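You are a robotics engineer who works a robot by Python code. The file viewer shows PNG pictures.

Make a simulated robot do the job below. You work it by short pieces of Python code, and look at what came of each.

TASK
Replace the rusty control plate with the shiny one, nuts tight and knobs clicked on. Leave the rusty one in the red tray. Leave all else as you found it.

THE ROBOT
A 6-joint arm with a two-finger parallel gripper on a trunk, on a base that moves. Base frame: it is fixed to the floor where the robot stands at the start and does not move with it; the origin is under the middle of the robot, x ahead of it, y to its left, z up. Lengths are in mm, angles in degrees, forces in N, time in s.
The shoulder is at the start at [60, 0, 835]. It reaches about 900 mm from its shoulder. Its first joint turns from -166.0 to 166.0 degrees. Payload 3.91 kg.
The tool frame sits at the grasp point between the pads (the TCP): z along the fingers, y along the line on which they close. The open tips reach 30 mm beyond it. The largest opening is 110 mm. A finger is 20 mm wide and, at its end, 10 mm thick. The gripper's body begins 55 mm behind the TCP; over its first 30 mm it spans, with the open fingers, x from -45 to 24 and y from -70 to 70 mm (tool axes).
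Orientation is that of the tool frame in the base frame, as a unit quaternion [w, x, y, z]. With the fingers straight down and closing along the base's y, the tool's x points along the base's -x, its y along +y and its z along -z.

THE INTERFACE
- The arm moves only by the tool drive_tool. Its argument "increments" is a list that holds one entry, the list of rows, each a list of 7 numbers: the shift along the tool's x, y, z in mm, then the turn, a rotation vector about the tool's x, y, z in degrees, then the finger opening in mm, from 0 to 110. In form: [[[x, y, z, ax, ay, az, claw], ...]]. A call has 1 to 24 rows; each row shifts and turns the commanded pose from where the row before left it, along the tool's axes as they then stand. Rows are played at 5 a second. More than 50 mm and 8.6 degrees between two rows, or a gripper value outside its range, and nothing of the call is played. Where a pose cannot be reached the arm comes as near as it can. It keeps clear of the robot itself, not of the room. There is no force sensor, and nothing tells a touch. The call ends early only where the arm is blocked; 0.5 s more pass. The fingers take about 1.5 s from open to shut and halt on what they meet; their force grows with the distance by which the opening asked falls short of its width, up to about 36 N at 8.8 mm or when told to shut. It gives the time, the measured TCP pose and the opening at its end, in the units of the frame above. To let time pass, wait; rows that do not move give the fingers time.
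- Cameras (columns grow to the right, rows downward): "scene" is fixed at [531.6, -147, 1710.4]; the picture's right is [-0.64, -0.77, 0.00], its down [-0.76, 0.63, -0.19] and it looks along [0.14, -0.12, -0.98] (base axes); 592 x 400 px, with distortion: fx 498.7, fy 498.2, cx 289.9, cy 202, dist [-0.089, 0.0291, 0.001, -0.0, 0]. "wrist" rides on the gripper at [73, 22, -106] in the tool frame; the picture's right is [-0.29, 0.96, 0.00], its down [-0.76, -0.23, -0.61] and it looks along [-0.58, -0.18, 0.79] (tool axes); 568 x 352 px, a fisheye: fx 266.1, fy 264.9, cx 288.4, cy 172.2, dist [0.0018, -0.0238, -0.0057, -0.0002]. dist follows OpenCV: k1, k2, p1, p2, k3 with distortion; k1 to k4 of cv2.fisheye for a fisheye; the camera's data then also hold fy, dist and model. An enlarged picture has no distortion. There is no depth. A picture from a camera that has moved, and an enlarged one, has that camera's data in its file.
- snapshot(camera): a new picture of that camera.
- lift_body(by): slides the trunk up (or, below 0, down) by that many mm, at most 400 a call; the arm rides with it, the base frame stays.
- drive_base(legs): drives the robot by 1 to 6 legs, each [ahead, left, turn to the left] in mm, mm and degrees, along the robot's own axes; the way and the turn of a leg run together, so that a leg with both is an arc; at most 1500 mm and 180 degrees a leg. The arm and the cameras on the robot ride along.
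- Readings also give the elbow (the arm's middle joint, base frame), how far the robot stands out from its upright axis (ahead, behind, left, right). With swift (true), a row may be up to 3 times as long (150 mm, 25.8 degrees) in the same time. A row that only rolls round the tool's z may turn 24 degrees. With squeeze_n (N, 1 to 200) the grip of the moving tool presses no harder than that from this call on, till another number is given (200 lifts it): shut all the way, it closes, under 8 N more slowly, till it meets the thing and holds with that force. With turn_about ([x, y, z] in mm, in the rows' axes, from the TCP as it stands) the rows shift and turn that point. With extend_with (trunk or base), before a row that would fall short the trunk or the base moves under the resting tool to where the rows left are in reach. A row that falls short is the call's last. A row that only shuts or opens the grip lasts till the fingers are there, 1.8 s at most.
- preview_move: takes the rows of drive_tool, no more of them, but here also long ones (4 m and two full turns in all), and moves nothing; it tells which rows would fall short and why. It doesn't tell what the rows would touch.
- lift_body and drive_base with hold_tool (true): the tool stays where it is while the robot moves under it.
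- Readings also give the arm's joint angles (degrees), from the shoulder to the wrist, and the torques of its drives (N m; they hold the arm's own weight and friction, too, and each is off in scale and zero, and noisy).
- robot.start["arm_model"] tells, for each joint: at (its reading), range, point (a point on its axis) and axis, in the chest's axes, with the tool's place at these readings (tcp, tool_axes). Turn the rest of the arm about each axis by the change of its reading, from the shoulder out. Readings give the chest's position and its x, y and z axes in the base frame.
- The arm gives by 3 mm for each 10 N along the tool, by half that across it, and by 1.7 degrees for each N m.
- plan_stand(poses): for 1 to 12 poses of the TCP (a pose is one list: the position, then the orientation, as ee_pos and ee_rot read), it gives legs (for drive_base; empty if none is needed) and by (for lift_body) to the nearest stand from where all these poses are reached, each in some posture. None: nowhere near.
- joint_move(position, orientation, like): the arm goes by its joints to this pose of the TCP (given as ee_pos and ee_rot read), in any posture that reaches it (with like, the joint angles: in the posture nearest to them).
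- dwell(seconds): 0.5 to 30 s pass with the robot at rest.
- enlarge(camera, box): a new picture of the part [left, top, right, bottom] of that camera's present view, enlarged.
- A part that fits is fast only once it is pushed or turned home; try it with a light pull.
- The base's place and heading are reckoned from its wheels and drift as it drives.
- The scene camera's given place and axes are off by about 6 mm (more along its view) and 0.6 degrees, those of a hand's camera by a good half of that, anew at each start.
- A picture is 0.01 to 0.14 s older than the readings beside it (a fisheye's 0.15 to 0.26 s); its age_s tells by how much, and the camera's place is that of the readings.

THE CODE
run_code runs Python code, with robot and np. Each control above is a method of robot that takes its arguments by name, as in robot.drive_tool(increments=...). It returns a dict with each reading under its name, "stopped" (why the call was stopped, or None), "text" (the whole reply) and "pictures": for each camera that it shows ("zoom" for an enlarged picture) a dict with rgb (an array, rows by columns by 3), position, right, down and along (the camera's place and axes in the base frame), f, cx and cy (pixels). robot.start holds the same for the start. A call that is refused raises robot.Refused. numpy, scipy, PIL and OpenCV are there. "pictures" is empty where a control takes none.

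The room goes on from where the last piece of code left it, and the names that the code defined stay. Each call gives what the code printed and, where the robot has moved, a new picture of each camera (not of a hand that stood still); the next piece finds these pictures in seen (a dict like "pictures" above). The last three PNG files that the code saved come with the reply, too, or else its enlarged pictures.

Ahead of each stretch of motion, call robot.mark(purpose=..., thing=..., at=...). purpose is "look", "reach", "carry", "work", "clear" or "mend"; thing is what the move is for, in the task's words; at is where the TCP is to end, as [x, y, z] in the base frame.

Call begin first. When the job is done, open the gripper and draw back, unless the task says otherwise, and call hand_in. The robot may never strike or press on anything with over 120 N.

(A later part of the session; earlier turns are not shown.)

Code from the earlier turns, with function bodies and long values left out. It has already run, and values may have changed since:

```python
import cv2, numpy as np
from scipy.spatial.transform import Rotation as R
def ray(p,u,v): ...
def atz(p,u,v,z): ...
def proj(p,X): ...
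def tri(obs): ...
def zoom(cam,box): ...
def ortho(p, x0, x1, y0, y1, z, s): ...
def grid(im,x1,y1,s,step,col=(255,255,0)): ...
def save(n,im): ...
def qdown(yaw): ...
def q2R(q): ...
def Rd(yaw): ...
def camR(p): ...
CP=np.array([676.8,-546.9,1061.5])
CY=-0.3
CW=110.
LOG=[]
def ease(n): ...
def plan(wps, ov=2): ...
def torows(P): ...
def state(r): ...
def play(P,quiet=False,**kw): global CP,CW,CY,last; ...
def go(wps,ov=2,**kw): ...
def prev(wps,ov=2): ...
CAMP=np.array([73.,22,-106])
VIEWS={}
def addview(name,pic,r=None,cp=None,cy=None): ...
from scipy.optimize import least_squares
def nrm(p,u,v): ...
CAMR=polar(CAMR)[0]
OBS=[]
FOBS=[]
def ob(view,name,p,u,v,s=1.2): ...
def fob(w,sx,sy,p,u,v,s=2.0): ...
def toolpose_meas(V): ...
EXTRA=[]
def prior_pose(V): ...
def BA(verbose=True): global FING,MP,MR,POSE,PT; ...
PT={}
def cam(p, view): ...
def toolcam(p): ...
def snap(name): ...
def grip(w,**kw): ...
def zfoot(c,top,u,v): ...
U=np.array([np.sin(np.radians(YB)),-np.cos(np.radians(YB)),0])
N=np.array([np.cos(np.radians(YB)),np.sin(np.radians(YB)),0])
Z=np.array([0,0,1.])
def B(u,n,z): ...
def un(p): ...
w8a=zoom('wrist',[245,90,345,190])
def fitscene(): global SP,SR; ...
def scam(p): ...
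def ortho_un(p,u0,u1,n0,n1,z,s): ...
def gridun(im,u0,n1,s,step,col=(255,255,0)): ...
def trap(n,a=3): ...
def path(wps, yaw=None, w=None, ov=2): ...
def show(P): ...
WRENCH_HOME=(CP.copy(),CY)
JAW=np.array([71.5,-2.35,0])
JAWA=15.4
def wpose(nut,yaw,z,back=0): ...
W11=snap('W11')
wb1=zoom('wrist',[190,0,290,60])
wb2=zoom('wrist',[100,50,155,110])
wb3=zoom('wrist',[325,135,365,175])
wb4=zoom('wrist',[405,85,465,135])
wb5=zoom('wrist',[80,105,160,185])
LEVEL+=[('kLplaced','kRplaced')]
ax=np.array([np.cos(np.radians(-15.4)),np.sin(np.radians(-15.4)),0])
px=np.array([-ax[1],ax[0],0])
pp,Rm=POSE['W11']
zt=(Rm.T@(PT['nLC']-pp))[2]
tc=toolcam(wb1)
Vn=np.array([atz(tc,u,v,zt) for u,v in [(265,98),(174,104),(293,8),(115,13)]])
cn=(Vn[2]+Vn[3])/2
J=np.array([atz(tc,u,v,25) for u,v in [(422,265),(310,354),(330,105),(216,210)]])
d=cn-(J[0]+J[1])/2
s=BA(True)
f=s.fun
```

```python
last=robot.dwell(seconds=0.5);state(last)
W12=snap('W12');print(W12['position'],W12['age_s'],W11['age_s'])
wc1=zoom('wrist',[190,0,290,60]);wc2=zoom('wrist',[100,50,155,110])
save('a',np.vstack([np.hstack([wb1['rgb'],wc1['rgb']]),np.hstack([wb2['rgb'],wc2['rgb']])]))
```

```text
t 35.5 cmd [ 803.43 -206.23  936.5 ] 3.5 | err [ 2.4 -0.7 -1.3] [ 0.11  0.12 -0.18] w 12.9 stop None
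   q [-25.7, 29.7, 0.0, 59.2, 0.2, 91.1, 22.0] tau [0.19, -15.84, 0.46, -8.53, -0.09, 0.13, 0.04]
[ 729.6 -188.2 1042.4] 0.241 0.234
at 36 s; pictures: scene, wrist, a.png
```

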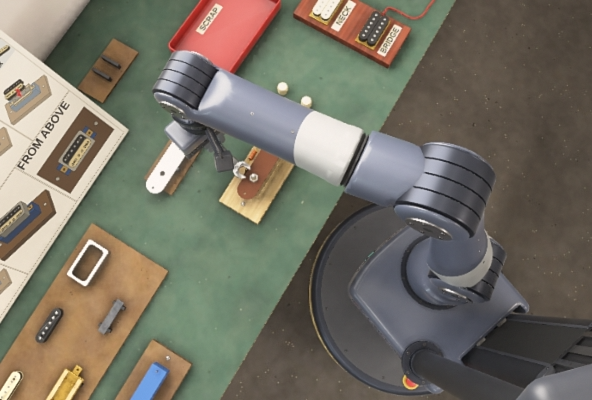

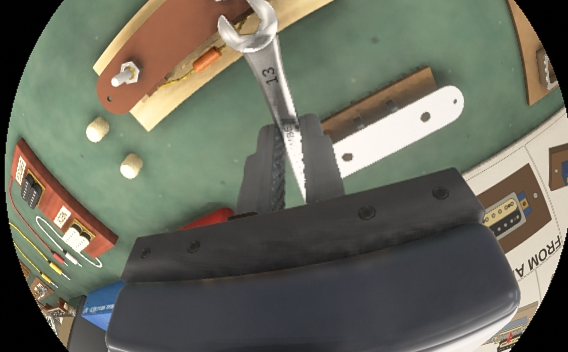

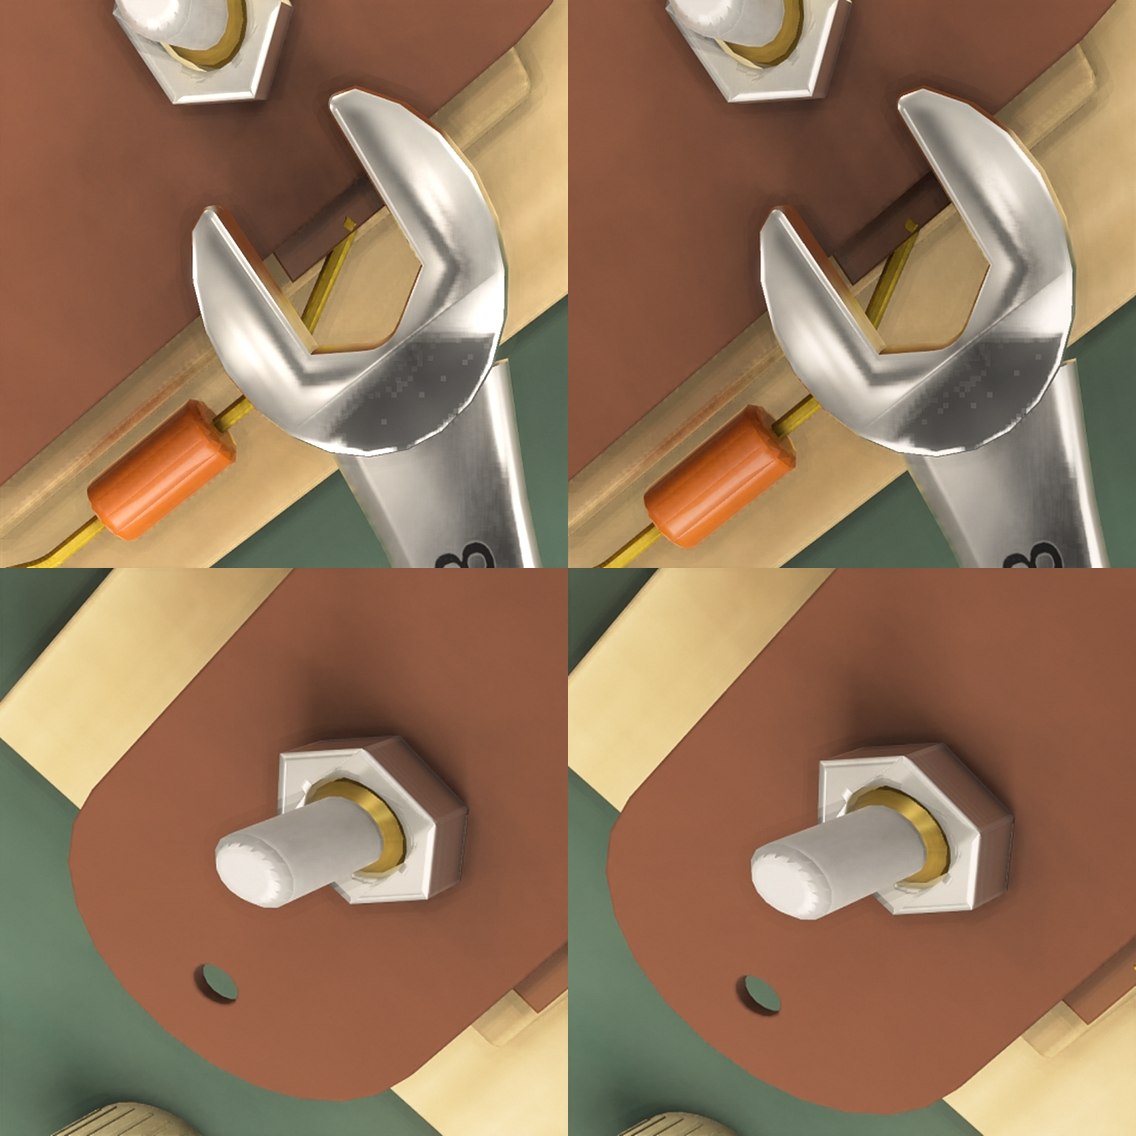

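```python
STALE={'W2':np.array([-1.5,-5.5,1.4])*0.3,'W3':np.array([0,0,3.5]),'W4':np.array([0,0,-1.3]),'W6':np.array([0,0,2.5]),'W7':np.array([0,0,-1.3]),'W9':np.array([0.7,-2.5,1.3])*0.6,'W11':np.array([0,0,3.]),'W5':np.array([0,0,.3]),'W8':np.array([0,0,.7])}
import inspect
def BA(verbose=True):
    global MP,MR,PT,POSE,FING
    vs=sorted({o[0] for o in OBS});ns=sorted({o[1] for o in OBS})
    pri={v:prior_pose(VIEWS[v]) for v in vs};sig=[]
    for v in vs:
        st=STALE.get(v,np.zeros(3));pri[v]=(pri[v][0]+st,pri[v][1])
        sig.append(np.r_[np.hypot(0.5,0.7*st),.08,.08,0.5 if v=='W9' else .08])
    sig=np.array(sig)
    X0=[]
    for n in ns:
        if n in PT: X0.append(PT[n]);continue
        A=np.zeros((3,3));b=np.zeros(3)
        for v,m,d,s in OBS:
            if m==n:
                p0,R0=pri[v];o=p0+R0.apply(CAMP);dd=R0.apply(CAMR@d);M=np.eye(3)-np.outer(dd,dd);A+=M;b+=M@o
        A[2,2]+=1e-5;b[2]+=1e-5*890
        X0.append(np.linalg.solve(A,b))
    x0=np.r_[np.zeros(9),np.zeros(6*len(vs)),np.ravel(X0)]
    iv=np.array([vs.index(o[0]) for o in OBS]);ip=np.array([ns.index(o[1]) for o in OBS]);D=np.array([o[2][:2]/o[2][2] for o in OBS]);Sg=np.array([o[3] for o in OBS])[:,None]
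    FD=np.array([o[3][:2]/o[3][2] for o in FOBS]);FS=np.array([o[4] for o in FOBS])[:,None];FW=np.array([o[:3] for o in FOBS],float)
    P0=np.array([pri[v][0] for v in vs]);R0=np.array([pri[v][1].as_matrix() for v in vs])
    lv=np.array([(ns.index(a),ns.index(b)) for a,b in LEVEL if a in ns and b in ns])
    def unpack(x):
        mp=CAMP+x[:3];mr=R.from_rotvec(np.radians(x[3:6])).as_matrix()@CAMR
        d=x[9:9+6*len(vs)].reshape(-1,6)
        return mp,mr,P0+d[:,:3],R.from_rotvec(np.radians(d[:,3:])).as_matrix()@R0,x[9+6*len(vs):].reshape(-1,3),d
    def res(x):
        mp,mr,P,Rm,X,d=unpack(x)
        c=(np.einsum('nji,nj->ni',Rm[iv],X[ip]-P[iv])-mp)@mr
        f=(np.c_[FW[:,1]*(10+x[6]),FW[:,2]*(FW[:,0]/2+x[7]),np.full(len(FW),30+x[8])]-mp)@mr
        out=[((c[:,:2]/c[:,2:]-D)/Sg).ravel(),((f[:,:2]/f[:,2:]-FD)/FS).ravel(),x[:3]/2.5,x[3:6]/0.3,x[6:9]/np.array([.5,1.,.5]),(d/sig).ravel(),(X[lv[:,0],2]-X[lv[:,1],2])/0.1]
        pt=dict(zip(ns,X))
        for g in EXTRA: out.append(np.atleast_1d(g(pt)))
        return np.concatenate(out)
    s=least_squares(res,x0,loss='soft_l1',f_scale=2)
    MP,MR,P,Rm,X,d=unpack(s.x);FING=s.x[6:9];POSE={v:(P[i],Rm[i]) for i,v in enumerate(vs)};PT=dict(zip(ns,X))
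    sd=np.sqrt(np.diag(np.linalg.pinv(s.jac.T@s.jac)))
    print('mount',MP,sd[:3],'rot',s.x[3:6],'fing',FING,'cost',round(s.cost,1),len(s.fun)-len(s.x))
    f=s.fun
    print(' big:',[(OBS[i][:2],f[2*i:2*i+2].round(1)) for i in range(len(OBS)) if np.abs(f[2*i:2*i+2]).max()>2.8])
    if verbose:
        for i,n in enumerate(ns): print(' ',n,PT[n].round(2),un(PT[n]).round(2),sd[9+6*len(vs)+3*i:][:3].round(2))
    return s
OBS[:]=[o for o in OBS if o[:2] not in (('W1','knobR'),('W1','jigNR'))]
for a in [('W12','nRC',wc2,982-568,833-568,2),('W12','nRA',wc2,821-568,761-568,2),('W12','shaftR',wc2,777-568,883-568,3),('W12','holeR',wc2,759-568,996-568),('W12','nLC',wc1,847-568,6,3),('W12','nLF',wc1,664-568,10,3)]: ob(*a)
s=BA(True)
for v in POSE: print(v,(POSE[v][0]-VIEWS[v]['cp']).round(2),(POSE[v][0]-VIEWS[v]['ee']).round(2))
pp,Rm=POSE['W12']
zt=(Rm.T@(PT['nLC']-pp))[2];print('nut top tool z',zt)
tc=toolcam(wc1)
Vn=np.array([atz(tc,u-568,v,zt) for u,v in [(820,97),(727,102),(847,6),(664,10)]]);print(Vn)
cn=(Vn[2]+Vn[3])/2;print('nut centre',cn,'axis',np.degrees(np.arctan2(*(cn-Vn[0])[1::-1])),np.linalg.norm(Vn[2]-Vn[3]),np.linalg.norm(Vn[0]-Vn[1]))
J=np.array([atz(tc,u,v,25) for u,v in [(422,265),(310,354),(330,105),(216,210)]]);print(J)
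d=cn-(J[0]+J[1])/2;print('along',d@ax,'across',d@px, 'tips',(cn-(J[2]+J[3])/2)@px)
```

```text
mount [  74.855   19.889 -108.929] [0.353 0.245 0.747] rot [-0.355 -0.082  0.282] fing [-0.348  0.929  0.101] cost 66.8 181
 big: []
  blkNL [ 687.85 -204.71  888.43] [418.83 582.77 888.43] [0.34 0.41 1.03]
  holeL [ 703.29 -190.8   903.2 ] [410.75 601.93 903.2 ] [0.32 0.25 0.8 ]
  holeR [ 746.83 -315.34  903.2 ] [542.68 602.25 903.2 ] [0.35 0.21 0.8 ]
  jigFL [ 731.23 -150.67  861.23] [381.98 641.47 861.23] [0.38 0.34 0.85]
  jigFR [ 793.72 -329.1   861.24] [571.04 642.04 861.24] [0.44 0.27 0.85]
  jigNL [ 656.45 -176.61  861.2 ] [381.99 562.32 861.2 ] [0.36 0.33 0.85]
  jigNR [ 719.06 -355.35  861.23] [571.37 562.9  861.23] [0.39 0.29 0.85]
  kLplaced [ 774.06 -387.35  868.06] [619.63 604.37 868.06] [0.45 0.33 0.85]
  kRplaced [ 823.1  -371.63  868.06] [620.84 655.86 868.06] [0.51 0.31 0.85]
  knobL [ 712.95 -219.11  930.14] [440.65 601.77 930.14] [0.34 0.27 0.86]
  knobR [ 736.76 -287.22  930.14] [512.8  601.95 930.14] [0.39 0.23 0.87]
  nLA [ 706.28 -221.63  909.53] [440.85 594.64 909.53] [0.33 0.25 0.8 ]
  nLB [ 707.64 -214.26  909.54] [434.33 598.35 909.54] [0.34 0.25 0.8 ]
  nLC [ 714.93 -211.87  909.45] [434.46 606.02 909.45] [0.33 0.24 0.8 ]
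  nLF [ 711.96 -226.62  909.6 ] [447.42 598.38 909.6 ] [0.32 0.24 0.8 ]
  nRA [ 729.91 -289.69  909.54] [512.89 594.67 909.54] [0.33 0.22 0.8 ]
  nRC [ 738.38 -279.82  909.54] [506.34 605.9  909.54] [0.34 0.22 0.8 ]
  nRF [ 735.51 -294.49  909.61] [519.27 598.39 909.61] [0.34 0.22 0.8 ]
  ring [ 648.99 -311.9   858.62] [507.36 510.94 858.62] [0.36 0.27 0.91]
  shL [ 831.2  -104.18  871.56] [370.82 751.16 871.56] [0.51 0.55 0.91]
  shR [ 855.1  -171.8   871.55] [442.54 751.58 871.55] [0.5  0.39 0.9 ]
  shaftL [ 713.25 -218.95  925.87] [440.6  602.11 925.87] [0.45 0.32 0.81]
  shaftR [ 736.87 -287.28  925.86] [512.9  602.03 925.86] [0.34 0.24 0.8 ]
  shl [821.27 -76.01 871.56] [340.95 751.01 871.56] [0.52 0.63 0.92]
  shr [ 864.96 -200.06  871.56] [472.47 751.63 871.56] [0.56 0.45 0.9 ]
W1 [ 0.3  -0.43 -0.  ] [ 0.3  -0.13 -0.  ]
W10 [-0.18 -0.27  1.38] [ 0.13 -0.26 -0.92]
W11 [ 1.06 -0.55  3.84] [-1.21  0.12  5.04]
W12 [ 1.16 -0.44 -0.09] [-1.21  0.23  1.21]
W2 [-0.18  0.75  0.56] [-0.08  0.95  0.16]
W3 [-0.47 -0.32  3.71] [ 0.03 -0.52  2.91]
W4 [ 0.73 -0.34 -1.12] [ 0.53  0.35 -1.82]
W5 [ 1.12 -0.36  2.07] [-0.27  0.43  0.07]
W6 [0.4  0.44 0.91] [-0.86  0.63  0.11]
W7 [ 0.8   0.25 -0.08] [ 0.13  0.64 -1.08]
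W8 [-0.01  0.47  1.21] [-0.74  0.17  0.41]
W9 [0.63 0.41 0.75] [-0.78  0.15  1.55]
nut top tool z 27.11129166334927
[[ 84.532  -4.699  27.111]
 [ 86.645 -12.725  27.111]
 [ 89.412   0.21   27.111]
 [ 93.783 -14.847  27.111]]
nut centre [91.597 -7.318 27.111] axis -20.345219656349855 15.677759954748158 8.299239105938405
[[ 68.483   5.383  25.   ]
 [ 64.896  -7.621  25.   ]
 [ 81.872   1.951  25.   ]
 [ 77.981 -11.038  25.   ]]
along 25.659833493817196 across 0.6372551956861211 tips 0.42351057287945704
at 36 s; pictures: none, as the robot has not moved
```

```python
AM=robot.start['arm_model'];CH=np.array([300.8,-417.8,834.8]);CHR=R.from_euler('z',-0.33,degrees=True).as_matrix()
def fk(q):
    Rm=np.eye(3);t=np.zeros(3);ax_=[];pt_=[]
    for i in range(7):
        a=np.array(AM['axis'][i],float);p=np.array(AM['point'][i],float)
        ax_.append(CHR@Rm@a);pt_.append(CH+CHR@(Rm@p+t))
        if np.linalg.norm(a)>0:
            Ri=R.from_rotvec(a/np.linalg.norm(a)*np.radians(q[i]-AM['at'][i])).as_matrix()
            t=t+Rm@(p-Ri@p);Rm=Rm@Ri
    return CH+CHR@(Rm@np.array(AM['tcp'])+t),np.array(ax_),np.array(pt_)
JI=[0,1,3,4,5,6]
def gfeat(q):
    tcp,a,p=fk(q);g=np.array([0,0,-1.])
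    pts=[(p[3],1),(p[5],3),(tcp,5)]  # lumped masses at elbow, wrist, tcp
    return np.array([[ (np.cross((x-p[j])/1000,g)@a[j] if j<=k else 0) for x,k in pts] for j in JI])
FREE=[l[3] for l in LOG if np.abs(np.array(l[3]['ee_pos'])[2])>900]
def fitg():
    global GC
    GC=[]
    for m,j in enumerate(JI):
        A=np.array([np.r_[gfeat(r['joint angles'])[m],1] for r in FREE]);b=np.array([r['joint torques'][j] for r in FREE])
        pri=np.array([-14,-24,-3,0.]);lam=np.array([.05,.05,.05,.05])
        c=np.linalg.lstsq(np.vstack([A,np.diag(lam)]),np.r_[b,lam*pri],rcond=None)[0];GC.append(c)
        print(j,c.round(2),'rms',np.std(A@c-b).round(2))
fitg()
SIGT=np.array([.35,.6,.25,.08,.08,.045])
def force(r,at,show=True):
    q=r['joint angles'];tcp,a,p=fk(q);G=gfeat(q)
    dt=np.array([r['joint torques'][j]-np.r_[G[m],1]@GC[m] for m,j in enumerate(JI)])
    A=np.array([np.r_[np.cross(a[j],(at-p[j])/1000),a[j][2]] for j in JI])
    w=np.linalg.lstsq(-A/SIGT[:,None],dt/SIGT,rcond=None)[0]
    if show: print('   on hand: F(u,n,z)',np.array([w[:3]@U,w[:3]@N,w[2]]).round(1),'Mz',w[3].round(2),'dtau',dt.round(2))
    return w
def hold(P,n=2): return np.vstack([P,np.tile(P[-1],(n,1))])
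NL=B(440.85,602.1,0);NR=B(512.85,602.1,0)
nt=Rm.T@(NL+Z*909.5-pp);print('nut in tool',nt)
nt=np.r_[(nt[:2]+cn[:2])/2,0]
d=nt-JAW;acr=(d@px)*px
p1=CP+Rd(CY).apply(acr+0.2*(d@ax)*ax)+[0,0,-1.3];p2=CP+Rd(CY).apply(d)+[0,0,-1.3]
robot.mark(purpose='work',thing='wrench onto the left nut',at=p2.tolist())
play(hold(path([(p1,3),(p2,8,1)]),1));force(last,NL+Z*906)
W13=snap('W13');VIEWS['W13']['loaded']=True
wd1=zoom('wrist',[200,0,290,60])
```

```text
0 [-14.   -24.    -3.     0.28] rms 0.23
1 [-17.65 -26.83  -6.24   3.41] rms 0.47
3 [-14.   -24.11  -2.99   0.88] rms 0.18
4 [-14.  -24.   -3.   -0.1] rms 0.06
5 [-14.   -24.    -2.92   0.14] rms 0.07
6 [-14.   -24.    -3.     0.04] rms 0.03
nut in tool [91.807 -7.138 27.058]
t 37.8 cmd [ 783.57 -212.33  935.2 ] 3.5 | err [ 1.8 -0.9  0.5] [ 0.11  0.12 -0.18] w 12.9 stop None
   q [-26.0, 26.3, 0.0, 64.2, 0.2, 89.5, 22.4] tau [0.72, -14.94, 0.42, -8.3, -0.16, 0.08, 0.06]
   on hand: F(u,n,z) [-0.4 -0.4 -0.3] Mz 0.05 dtau [ 0.44 -0.44 -0.08 -0.07 -0.06  0.02]
at 38 s; pictures: scene, wrist, 123_zoom.png
```

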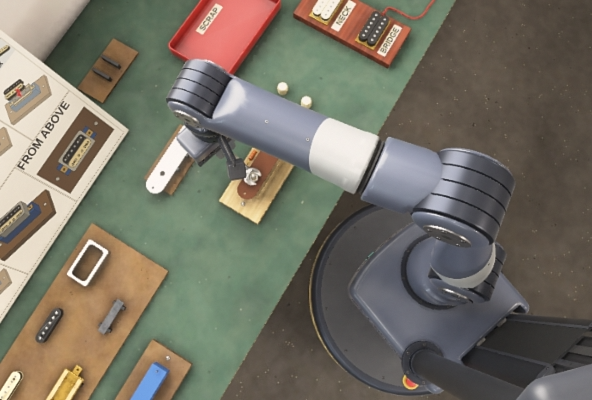

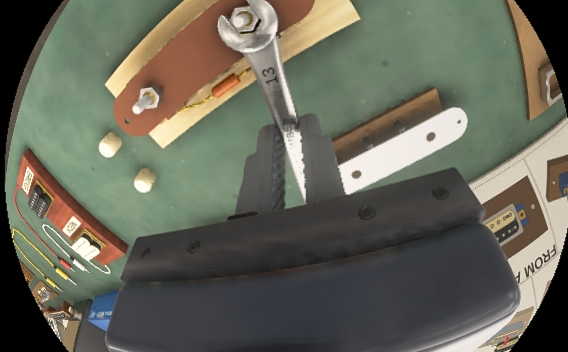

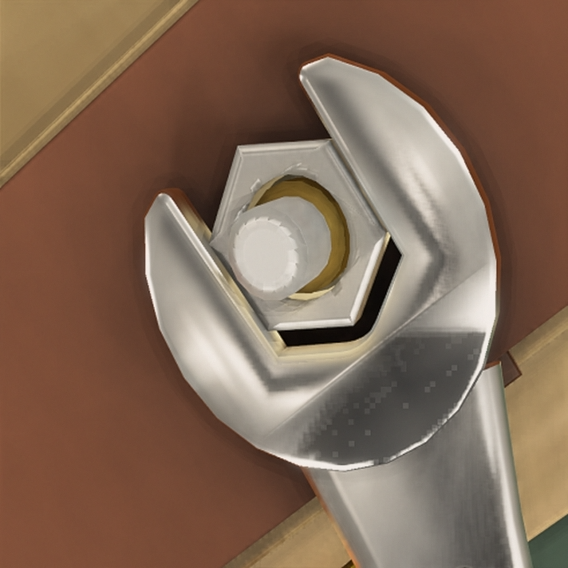

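```python
tc=toolcam(wd1)
Vn=np.array([atz(tc,u,v,26) for u,v in [(238,145),(353,325),(211,242),(390,234),(332,138),(271,330)]]);print(Vn.mean(0),np.linalg.norm(Vn[0]-Vn[1]),np.linalg.norm(Vn[2]-Vn[3]),np.linalg.norm(Vn[4]-Vn[5]))
PIV=CP+Rd(CY).apply(np.r_[Vn.mean(0)[:2],0])
def arc(piv,dyaw,n,dz=0):
    out=[]
    for f in ease(n):
        p=piv+R.from_euler('z',dyaw*f,degrees=True).apply(CP-piv);p[2]=CP[2]+dz*f
        out.append(np.r_[p,CY+dyaw*f,CW])
    return np.array(out)
robot.mark(purpose='work',thing='loosen the left nut with the wrench',at=arc(PIV,30,3)[-1,:3].tolist())
for dy,n in ((5,3),(2,1),(2,1),(2,1)):
    play(arc(PIV,dy,n));w=force(last,NL+Z*906)
    if np.linalg.norm(w[:3])>40: break
W14=snap('W14');VIEWS['W14']['loaded']=True
wd2=zoom('wrist',[200,0,290,60])
```

```text
[72.138 -2.548 26.   ] 14.8716812299806 14.927674698164003 14.84828215583462
t 38.9 cmd [ 782.69 -206.1   935.2 ] 8.5 | err [ 1.2 -0.5  1.3] [ 0.11  0.12 -0.24] w 12.9 stop None
   q [-26.8, 26.6, 0.0, 63.8, 0.2, 89.6, 18.0] tau [0.17, -14.58, 0.33, -8.49, -0.31, 0.48, -0.05]
   on hand: F(u,n,z) [-1.   0.8 -1.4] Mz -0.02 dtau [-0.11  0.02 -0.27 -0.22  0.34 -0.09]
t 39.9 cmd [ 782.18 -203.63  935.2 ] 10.5 | err [ 1.5 -0.6  0.1] [ 0.22  0.14 -0.06] w 12.9 stop None
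   q [-27.1, 26.7, 0.0, 63.7, 0.2, 89.7, 16.4] tau [0.77, -15.51, 0.39, -7.59, -0.16, 0.63, -0.01]
   on hand: F(u,n,z) [-0.7  2.  -0.3] Mz 0.03 dtau [ 0.49 -0.89  0.63 -0.07  0.48 -0.05]
t 40.6 cmd [ 781.59 -201.18  935.2 ] 12.5 | err [ 0.3 -0.5  0.6] [ 0.13 -0.1  -0.21] w 12.9 stop None
   q [-27.4, 26.6, 0.0, 63.7, 0.1, 89.5, 14.8] tau [-0.36, -15.59, 0.48, -6.77, -0.08, 1.03, -0.06]
   on hand: F(u,n,z) [-0.3  4.1  0.7] Mz -0.06 dtau [-0.64 -0.99  1.45  0.02  0.89 -0.1 ]
t 41.2 cmd [ 780.92 -198.75  935.2 ] 14.5 | err [1.1 0.4 0.7] [-0.11 -0.01 -0.02] w 12.9 stop None
   q [-27.8, 26.8, 0.0, 63.5, -0.1, 89.6, 13.1] tau [-0.48, -15.54, 0.36, -7.15, -0.03, 1.19, -0.02]
   on hand: F(u,n,z) [-0.2  4.3 -0.5] Mz -0.04 dtau [-0.76 -0.88  1.07  0.07  1.05 -0.06]
at 41 s; pictures: scene, wrist, 130_zoom.png
```

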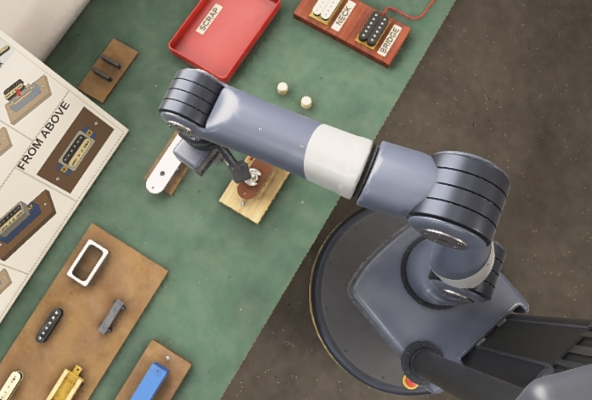

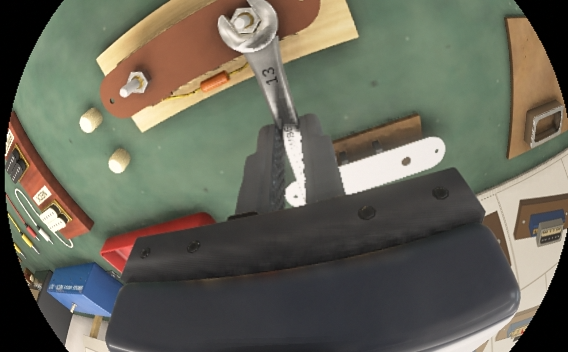

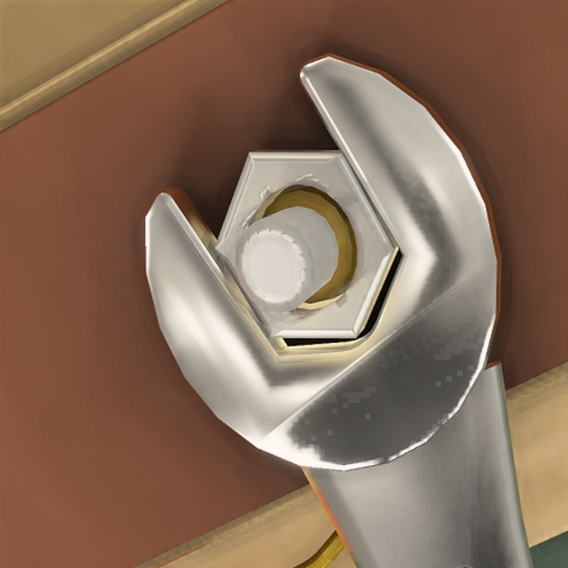

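```python
def hexang(V):
    c=V.mean(0);a=np.arctan2(V[:,1]-c[1],V[:,0]-c[0]);return c,np.degrees(np.angle(np.exp(6j*a).sum()))/6
print(hexang(Vn))
V2=np.array([atz(toolcam(wd2),u,v,26) for u,v in [(250,152),(357,336),(215,249),(399,248),(340,150),(272,335)]]);print(hexang(V2))
save('a',np.hstack([cv2.resize(p['rgb'][110:370,180:440],None,fx=2.5,fy=2.5,interpolation=cv2.INTER_CUBIC) for p in (wd1,wd2)]))
```

```text
(array([72.138, -2.548, 26.   ]), np.float64(-15.724454982217344))
(array([71.386, -2.309, 26.   ]), np.float64(-13.323490533603932))
at 41 s; pictures: a.png
```

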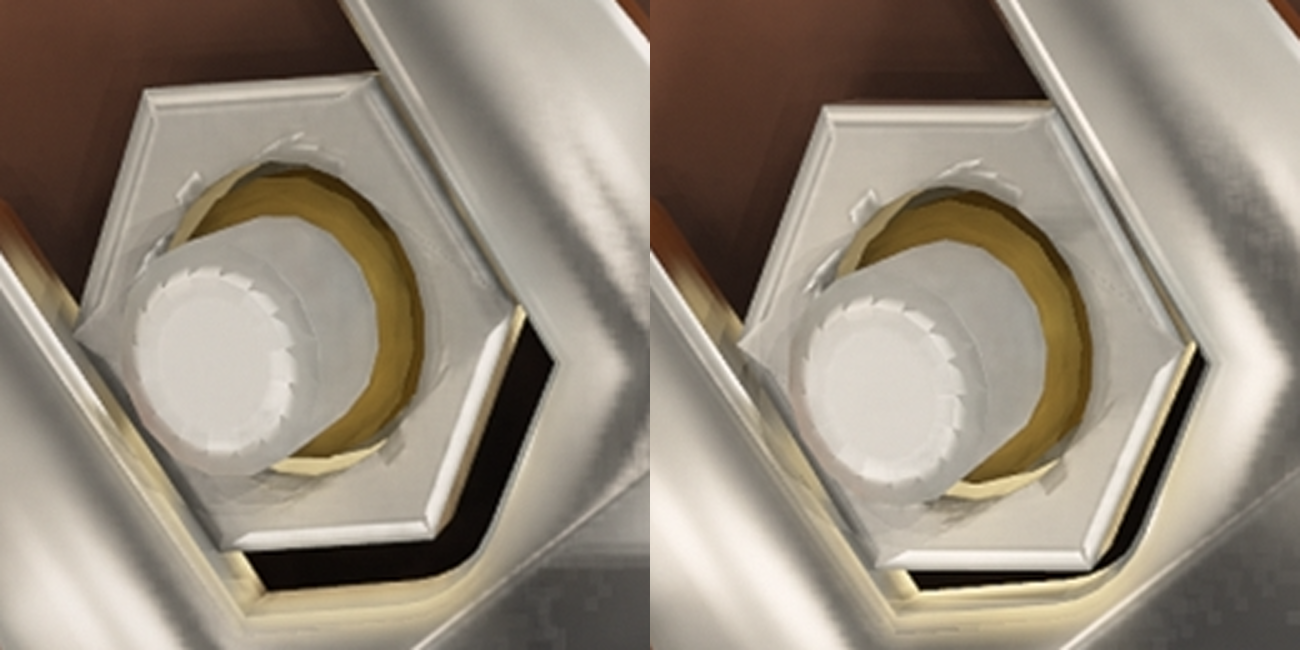

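```python
def jawdir(yaw): a=np.radians(yaw+180+JAWA);return np.array([np.cos(a),np.sin(a),0])
ONL=np.array([783.57,-212.33,935.2]);ONR=ONL+72*U
b1=CP-24*jawdir(CY)+[0,0,1];b2=ONR-25*jawdir(3.5)+[0,0,1];b3=ONR-17*jawdir(3.5)
P=path([(b1,5),(b2,7,1),(b3,3,1)],yaw=(3.5,4,7))
for p in P: print(un(p[:3]+Rd(p[3]).apply(JAW)).round(1),p[3].round(1),end=' | ')
robot.mark(purpose='carry',thing='wrench to the right nut',at=b3.tolist())
play(hold(P,2));force(last,NR+Z*906)
W15=snap('W15')
we1=zoom('wrist',[185,0,275,40])
```

```text
[439.8 603.6 935.3] 14.5 | [438.7 609.4 935.5] 14.5 | [437.3 616.6 935.9] 14.5 | [436.2 622.4 936.1] 14.5 | [439.6 624.8 936.2] 13.8 | [450.5 624.9 936.2] 12.3 | [465.6 625.1 936.2] 10.1 | [482.6 625.3 936.2] 7.9 | [497.7 625.7 936.2] 5.7 | [508.6 626.  936.2] 4.2 | [512.5 624.2 935.9] 3.5 | [512.5 620.3 935.5] 3.5 | [512.5 618.2 935.2] 3.5 | t 44.3 cmd [ 823.25 -274.85  935.2 ] 3.5 | err [-1.4 -2.2  0.8] [-0.11 -0.   -0.06] w 12.9 stop None
   q [-17.4, 28.2, 0.0, 61.4, -0.1, 90.4, 13.6] tau [0.19, -14.9, 0.24, -8.7, -0.12, 0.23, 0.05]
   on hand: F(u,n,z) [-0.1 -0.1 -1.2] Mz 0.02 dtau [-0.09  0.19 -0.47 -0.02  0.09  0.01]
at 44 s; pictures: scene, wrist, 134_zoom.png
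```

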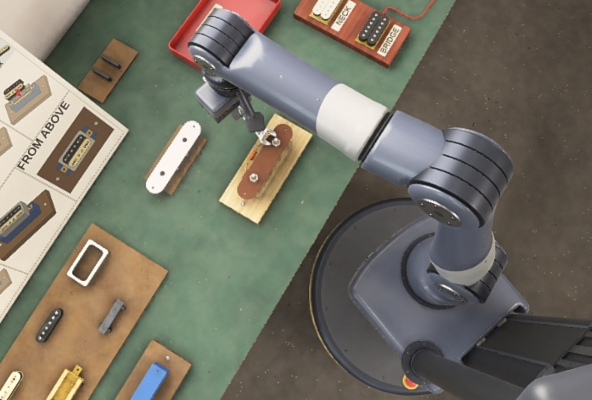

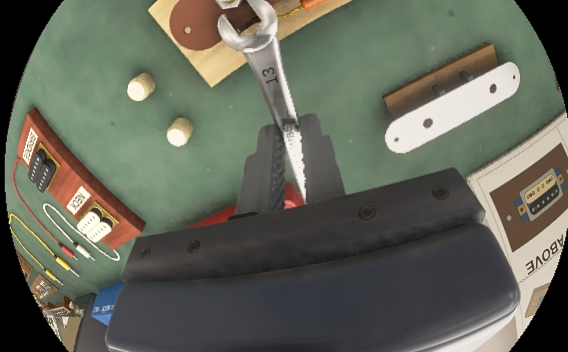

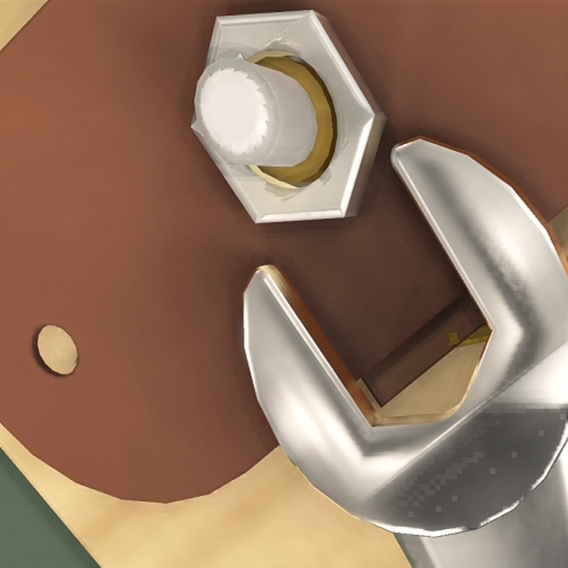

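```python
tc=toolcam(we1)
V3=np.array([atz(tc,u,v,26) for u,v in [(217,16),(343,217),(191,125),(376,114),(313,11),(256,223)]]);c3,a3=hexang(V3);print(c3,a3,np.linalg.norm(V3[0]-V3[1]),np.linalg.norm(V3[2]-V3[3]),np.linalg.norm(V3[4]-V3[5]))
J=np.array([atz(tc,u,v,25) for u,v in [(492,331),(372,427)]]);print(J)
TARG=np.array([72.3,-2.55,26]);d=c3-TARG;print(d@ax,d@px)
```

```text
[86.63  -5.597 26.   ] -15.554766493605042 14.894765137468905 14.986673036695892 14.878396859591648
[[68.368  5.412 25.   ]
 [64.761 -7.501 25.   ]]
14.624162246352233 0.8678465672976521
at 44 s; pictures: none, as the robot has not moved
```

```python
p1=CP+Rd(CY).apply((d@px)*px+2*ax);p2=CP+Rd(CY).apply(np.r_[d[:2],0])
robot.mark(purpose='work',thing='wrench onto the right nut',at=p2.tolist())
play(hold(path([(p1,2),(p2,6,1)]),1));force(last,NR+Z*906)
W16=snap('W16');wf1=zoom('wrist',[200,0,290,60])
PIV=CP+Rd(CY).apply([72.2,-2.55,0])
robot.mark(purpose='work',thing='loosen the right nut with the wrench',at=arc(PIV,11,3)[-1,:3].tolist())
peak=0;ims=[wf1['rgb'][100:380,170:450]];PICS=[wf1]
for dy in (2.0,0.7,0.7,0.7,0.7,0.7):
    play(arc(PIV,dy,1),quiet=True);print(round(CY-3.5,1),end='');w=force(last,NR+Z*906)
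    z_=zoom('wrist',[200,0,290,60]);PICS.append(z_);ims.append(z_['rgb'][100:380,170:450])
    if abs(w[3])<0.4*peak and peak>0.3: break
    peak=max(peak,abs(w[3]))
    if np.linalg.norm(w[:3])>45: break
save('a',np.hstack(ims))
```

```text
t 46.0 cmd [ 809.13 -278.76  935.2 ] 3.5 | err [-0.7 -1.   0.7] [-0.11 -0.   -0.06] w 12.9 stop None
   q [-17.5, 26.0, 0.0, 64.7, -0.1, 89.3, 13.6] tau [-0.13, -14.24, 0.43, -8.72, -0.07, 0.24, 0.06]
   on hand: F(u,n,z) [ 0.2 -0.1 -1.3] Mz 0.0 dtau [-0.41  0.17 -0.51  0.03  0.1   0.02]
2.0   on hand: F(u,n,z) [ 0.9 -0.   0.1] Mz -0.03 dtau [-0.22 -0.7   0.16  0.22 -0.02  0.02]
2.7   on hand: F(u,n,z) [ 1.3 -0.5 -1.4] Mz -0.02 dtau [-0.98  0.05 -0.62  0.28  0.    0.08]
3.4   on hand: F(u,n,z) [-0.5 -0.7 -1.2] Mz -0.01 dtau [-0.21  0.16 -0.63 -0.13 -0.05 -0.03]
4.1   on hand: F(u,n,z) [0.5 0.7 0.5] Mz -0.06 dtau [-0.28  0.91  0.19  0.11  0.15 -0.04]
4.8   on hand: F(u,n,z) [ 1.8 -1.  -0.3] Mz -0.06 dtau [-0.64 -0.86 -0.19  0.46 -0.22  0.07]
5.5   on hand: F(u,n,z) [ 1.3 -1.3 -1. ] Mz -0.04 dtau [-0.99 -0.31 -0.61  0.27 -0.24  0.07]
at 49 s; pictures: scene, wrist, a.png
```

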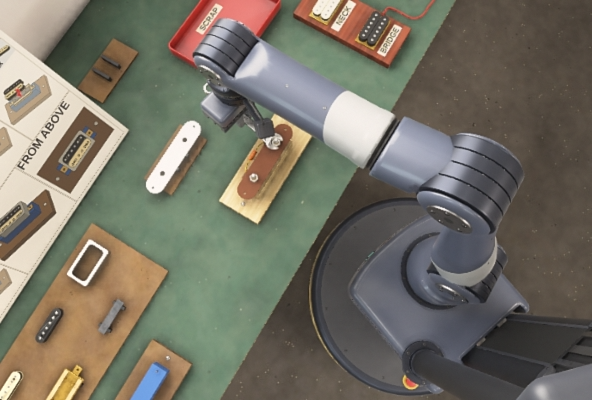

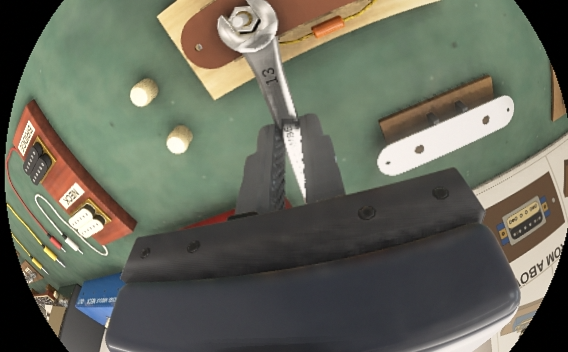

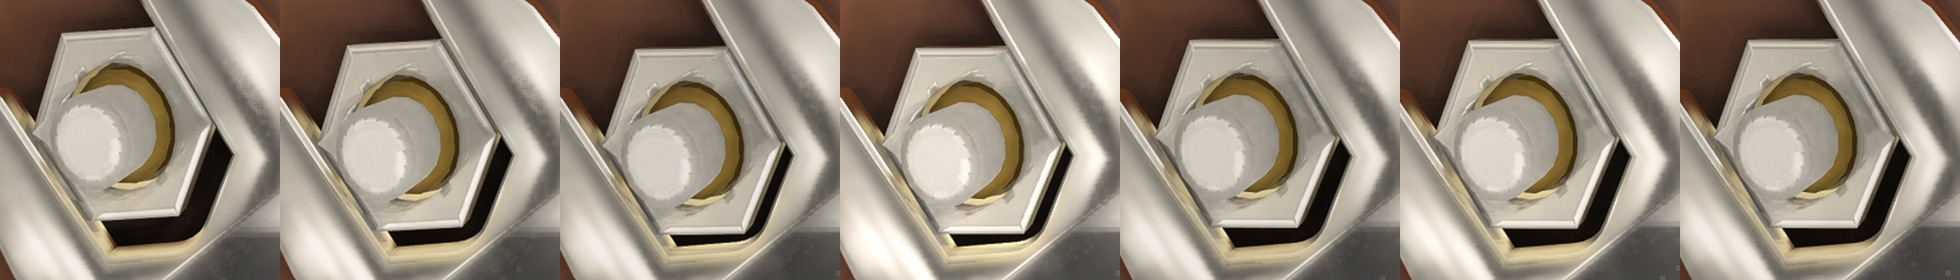

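```python
play(arc(PIV,7,3));force(last,NR+Z*906)
wg1=zoom('wrist',[200,0,290,60])
hp,hy=WRENCH_HOME
tg=hp+[0,0,1.0]
P=path([(np.r_[CP[:2],975],6),(np.r_[hp[:2],972],11,2),(tg+[0,0,5],7,2),(tg,3,1)],yaw=(hy,4,12));show(P)
robot.mark(purpose='carry',thing='wrench back to its place',at=tg.tolist())
play(hold(P,1));force(last,CP-Z*30)
W17=snap('W17');wh1=zoom('wrist',[200,0,290,60])
save('a',np.hstack([wg1['rgb'],wh1['rgb']]))
```

```text
t 50.4 cmd [ 805.92 -263.36  935.2 ] 16.0 | err [-0.5 -1.7  0.6] [0.1  0.13 0.1 ] w 12.9 stop None
   q [-19.4, 26.3, 0.0, 64.3, 0.0, 89.4, 2.9] tau [-0.07, -15.38, 0.41, -7.99, -0.07, 0.48, 0.03]
   on hand: F(u,n,z) [ 0.2  1.2 -0.8] Mz -0.03 dtau [-0.35 -0.88  0.22  0.03  0.34 -0.01]
[[512.9 675.1 938.   16.    0. ]
 [512.9 675.1 945.3  16.    0. ]
 [512.9 675.1 955.1  16.    0. ]
 [512.9 675.1 964.9  16.    0. ]
 [511.1 671.4 972.1  13.2   0. ]
 [505.8 661.  974.8   7.7   0. ]
 [497.7 645.  974.5  -0.6   0. ]
 [487.5 624.9 974.1  -8.9   0. ]
 [475.9 602.2 973.7 -17.1   0. ]
 [464.  578.6 973.3 -25.4   0. ]
 [452.5 555.9 972.9 -33.7   0. ]
 [442.3 535.8 972.5 -42.    0. ]
 [434.2 519.8 972.2 -50.3   0. ]
 [428.9 509.4 967.5 -58.6   0. ]
 [427.  505.7 955.3 -64.1   0. ]
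 [427.  505.7 938.1 -66.9   0. ]
 [427.  505.7 919.3 -66.9   0. ]
 [427.  505.7 902.1 -66.9   0. ]
 [427.  505.7 889.9 -66.9   0. ]
 [427.  505.7 884.1 -66.9   0. ]
 [427.  505.7 881.7 -66.9   0. ]
 [427.  505.7 880.4 -66.9   0. ]]
t 56.0 cmd [ 617.71 -237.7   880.4 ] -66.87 | err [ 1.3 -0.4 -0.3] [-0.06 -0.1   0.13] w 12.9 stop None
   q [-35.4, 4.2, 0.0, 100.5, -0.1, 75.2, 101.9] tau [0.04, -6.19, 0.34, -7.77, -0.16, 0.0, 0.08]
   on hand: F(u,n,z) [-0.  -0.7  0.8] Mz 0.04 dtau [-0.24  0.73 -0.05 -0.06 -0.14  0.04]
at 56 s; pictures: scene, wrist, a.png
```

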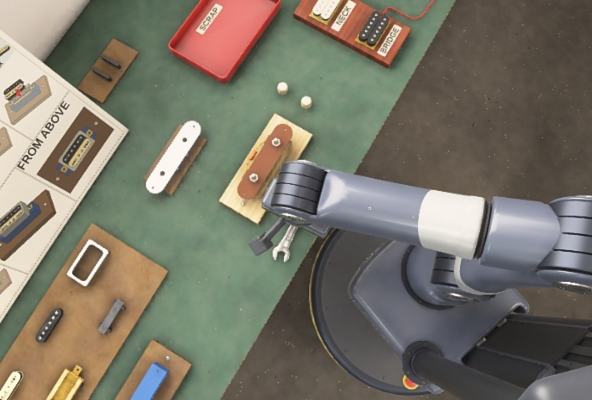

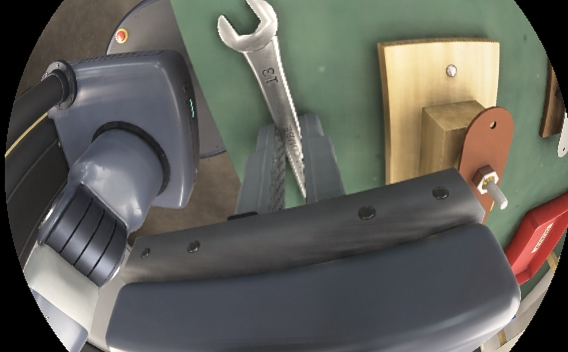

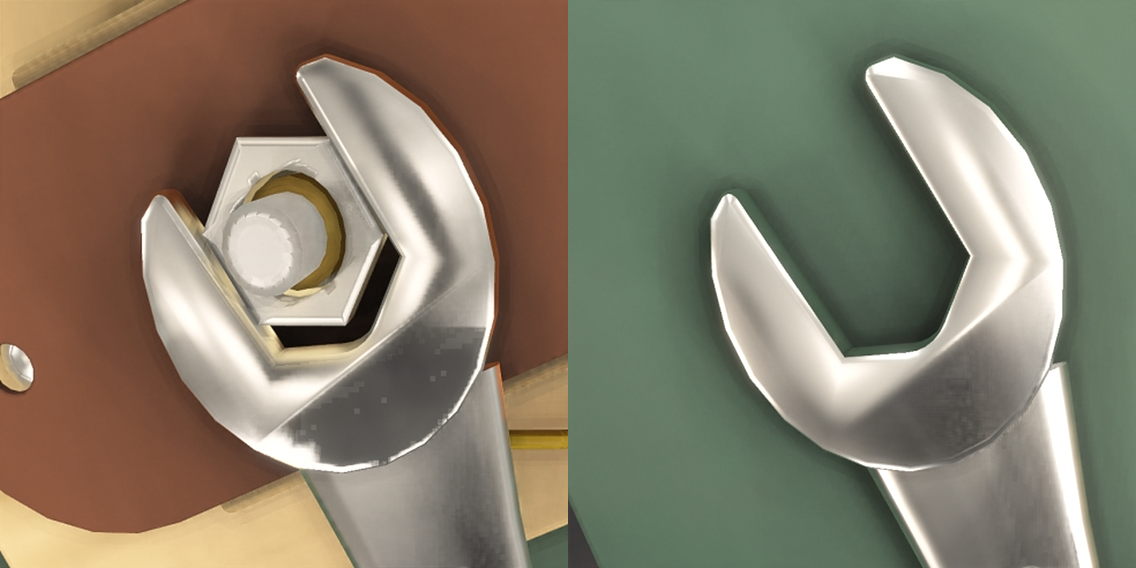

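```python
robot.mark(purpose='clear',thing='wrench',at=(CP+[0,0,40]).tolist())
grip(25,quiet=True)
tg=NL+Z*935.3
P=path([(np.r_[CP[:2],968],6),(np.r_[tg[:2],968],7,2),(tg,6,2)],yaw=(-92.5,3,8));show(P)
robot.mark(purpose='reach',thing='left nut',at=tg.tolist())
play(hold(P,2));force(last,CP-Z*30)
W18=snap('W18');wi1=zoom('wrist',[250,85,330,165]);wi2=zoom('wrist',[270,20,370,120])
```

```text
[[427.  505.7 886.6 -66.9  25. ]
 [427.  505.7 902.7 -66.9  25. ]
 [427.  505.7 924.2 -66.9  25. ]
 [427.  505.7 945.7 -68.3  25. ]
 [427.7 510.8 961.8 -71.1  25. ]
 [429.7 524.3 968.  -75.4  25. ]
 [432.4 543.4 968.  -79.7  25. ]
 [435.4 564.4 968.  -84.   25. ]
 [438.2 583.5 968.  -88.2  25. ]
 [440.1 597.  965.7 -91.1  25. ]
 [440.9 602.1 959.7 -92.5  25. ]
 [440.9 602.1 951.6 -92.5  25. ]
 [440.9 602.1 943.6 -92.5  25. ]
 [440.9 602.1 937.6 -92.5  25. ]
 [440.9 602.1 935.3 -92.5  25. ]]
t 60.1 cmd [ 713.32 -219.19  935.3 ] -92.5 | err [ 0.5 -0.1 -1. ] [ 0.08 -0.08  0.07] w 25.1 stop None
   q [-29.7, 15.8, 0.0, 78.1, 0.1, 86.0, 121.8] tau [0.05, -11.41, 0.44, -8.0, -0.11, 0.08, 0.06]
   on hand: F(u,n,z) [ 0.1 -0.2  0.4] Mz 0.02 dtau [-0.23 -0.24  0.15 -0.01 -0.06  0.02]
at 60 s; pictures: scene, wrist, 161_zoom.png, 162_zoom.png
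```

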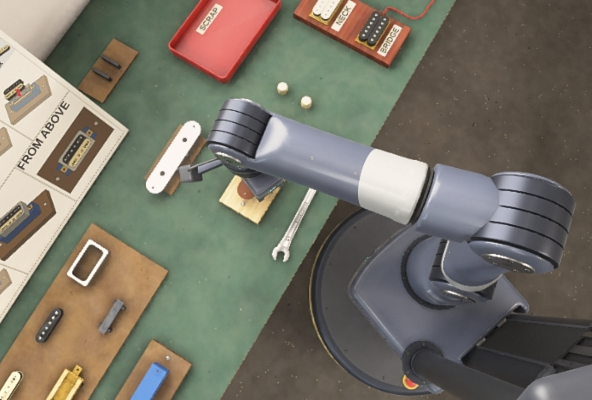

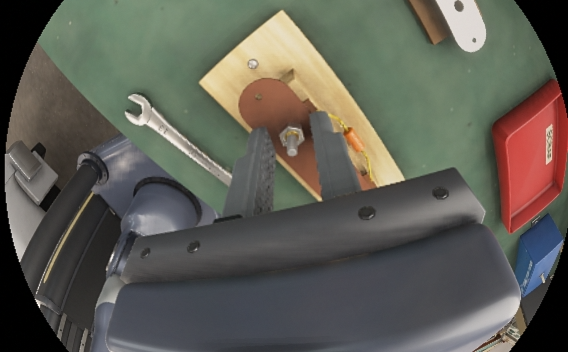

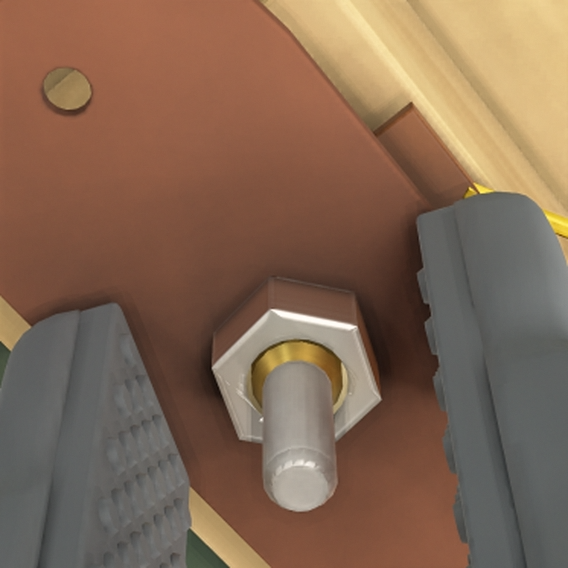

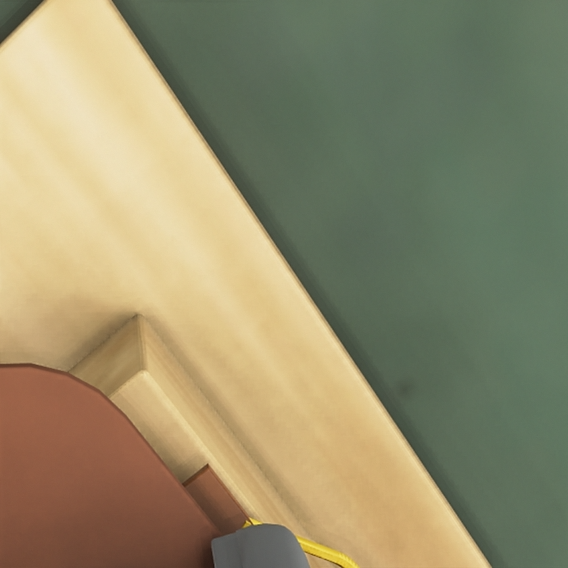

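```python
wi3=zoom('wrist',[185,65,225,105]);wi4=zoom('wrist',[262,0,302,36]);wi5=zoom('wrist',[440,0,490,56])
save('a',np.hstack([wi3['rgb'],wi4['rgb'],wi5['rgb']]))
```

```text
at 60 s; pictures: a.png
```

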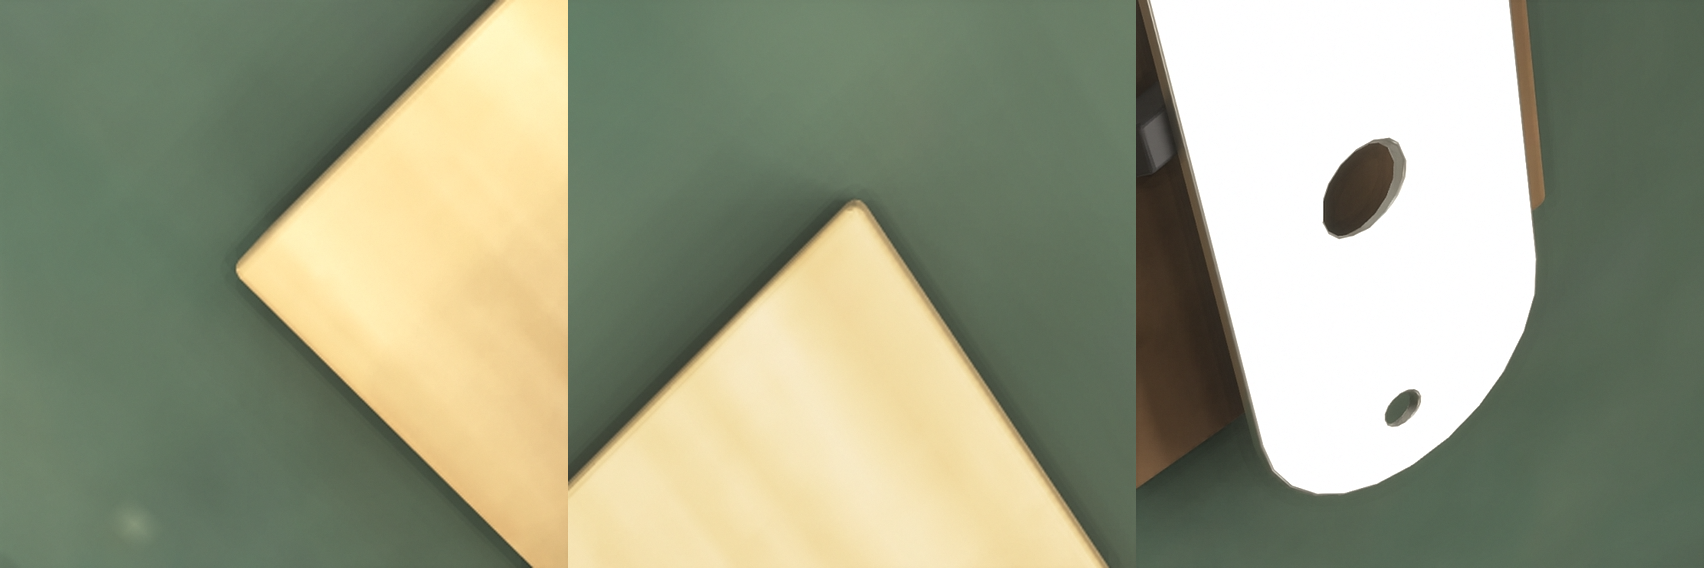

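```python
for a in [('W18','jigNL',wi3,234,269,3),('W18','jigFL',wi4,856-568,203,4),('W18','shR',wi5,1365-1136,188),('W18','shr',wi5,1403-1136,408),('W18','shaftL',wi1,300,488,3)]: ob(*a)
fob(25,1,-1,wi1,117,302);fob(25,1,1,wi1,416,215)
s=BA(False);pp,Rm=POSE['W18'];print(pp-CP,pp,PT['holeL'],un(PT['shaftL']))
print('holeL now',un(atz(cam(wi1,'W18'),67,91,PT['holeL'][2])),un(PT['holeL']))
zt=(Rm.T@(PT['nLC']-pp))[2];print('nut top z',zt)
tc=toolcam(wi1)
V=np.array([atz(tc,u,v,zt) for u,v in [(271,309),(358,326),(382,399),(241,439),(211,366)]]);print((V[1]+V[3])/2,(V[2]+V[4])/2,np.linalg.norm(V[1]-V[3]),np.linalg.norm(V[2]-V[4]))
c=(V[1]+V[3]+V[2]+V[4])/4;print(np.degrees(np.arctan2(V[:,1]-c[1],V[:,0]-c[0])))
print('shaft top',Rm.T@(PT['shaftL']-pp))
```

```text
mount [  74.732   19.947 -108.895] [0.327 0.225 0.679] rot [-0.337 -0.049  0.297] fing [-0.351  0.899  0.101] cost 68.8 195
 big: []
[-0.031  0.255 -0.302] [ 713.292 -218.934  934.998] [ 703.345 -190.865  903.086] [440.592 602.049 925.802]
holeL now [410.696 602.088 903.086] [410.82  601.956 903.086]
nut top z 25.661097846840335
[-0.297 -0.082 25.661] [-0.162 -0.145 25.661] 14.925653376745842 15.114783960208149
[  -0.689   59.684  119.457 -121.455  -59.892]
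shaft top [-0.04  -0.108  9.196]
at 60 s; pictures: none, as the robot has not moved
```

```python
def roll(to,w=None):
    d=to-CY;n=3
    while np.abs(np.diff(np.r_[0,trap(n,2)])).max()*abs(d)>23.5: n+=1
    return np.array([np.r_[CP,CY+d*f,CW if w is None else w] for f in trap(n,2)])
robot.mark(purpose='work',thing='unscrew the left nut',at=CP.tolist())
grip(0);force(last,CP-Z*28)
n0=zoom('wrist',[260,105,320,165])
play(hold(roll(192.5),1));force(last,CP-Z*28)
W19=snap('W19');n1=zoom('wrist',[260,105,320,165])
save('a',np.hstack([n0['rgb'],n1['rgb']]))
```

```text
t 61.5 cmd [ 713.32 -219.19  935.3 ] -92.5 | err [ 0.8 -0.1 -1.5] [0.08 0.08 0.23] w 12.0 stop None
   q [-29.7, 15.9, 0.0, 78.1, 0.1, 86.0, 121.7] tau [0.19, -13.0, 0.39, -9.51, 0.03, 0.38, 0.06]
   on hand: F(u,n,z) [ 0.3  1.1 -4.8] Mz 0.03 dtau [-0.09 -1.8  -1.36  0.13  0.24  0.02]
t 64.7 cmd [ 713.32 -219.19  935.3 ] 192.5 | err [ 1.  -0.3 -0.6] [0.22 0.14 0.13] w 12.0 stop None
   q [-29.6, 15.9, 0.0, 77.9, 0.2, 86.1, -163.5] tau [1.42, -12.35, 0.36, -8.82, -0.71, -0.25, 0.04]
   on hand: F(u,n,z) [-2.3 -2.  -1.2] Mz 0.0 dtau [ 1.14 -1.15 -0.67 -0.62 -0.39  0.  ]
at 65 s; pictures: scene, wrist, a.png
```

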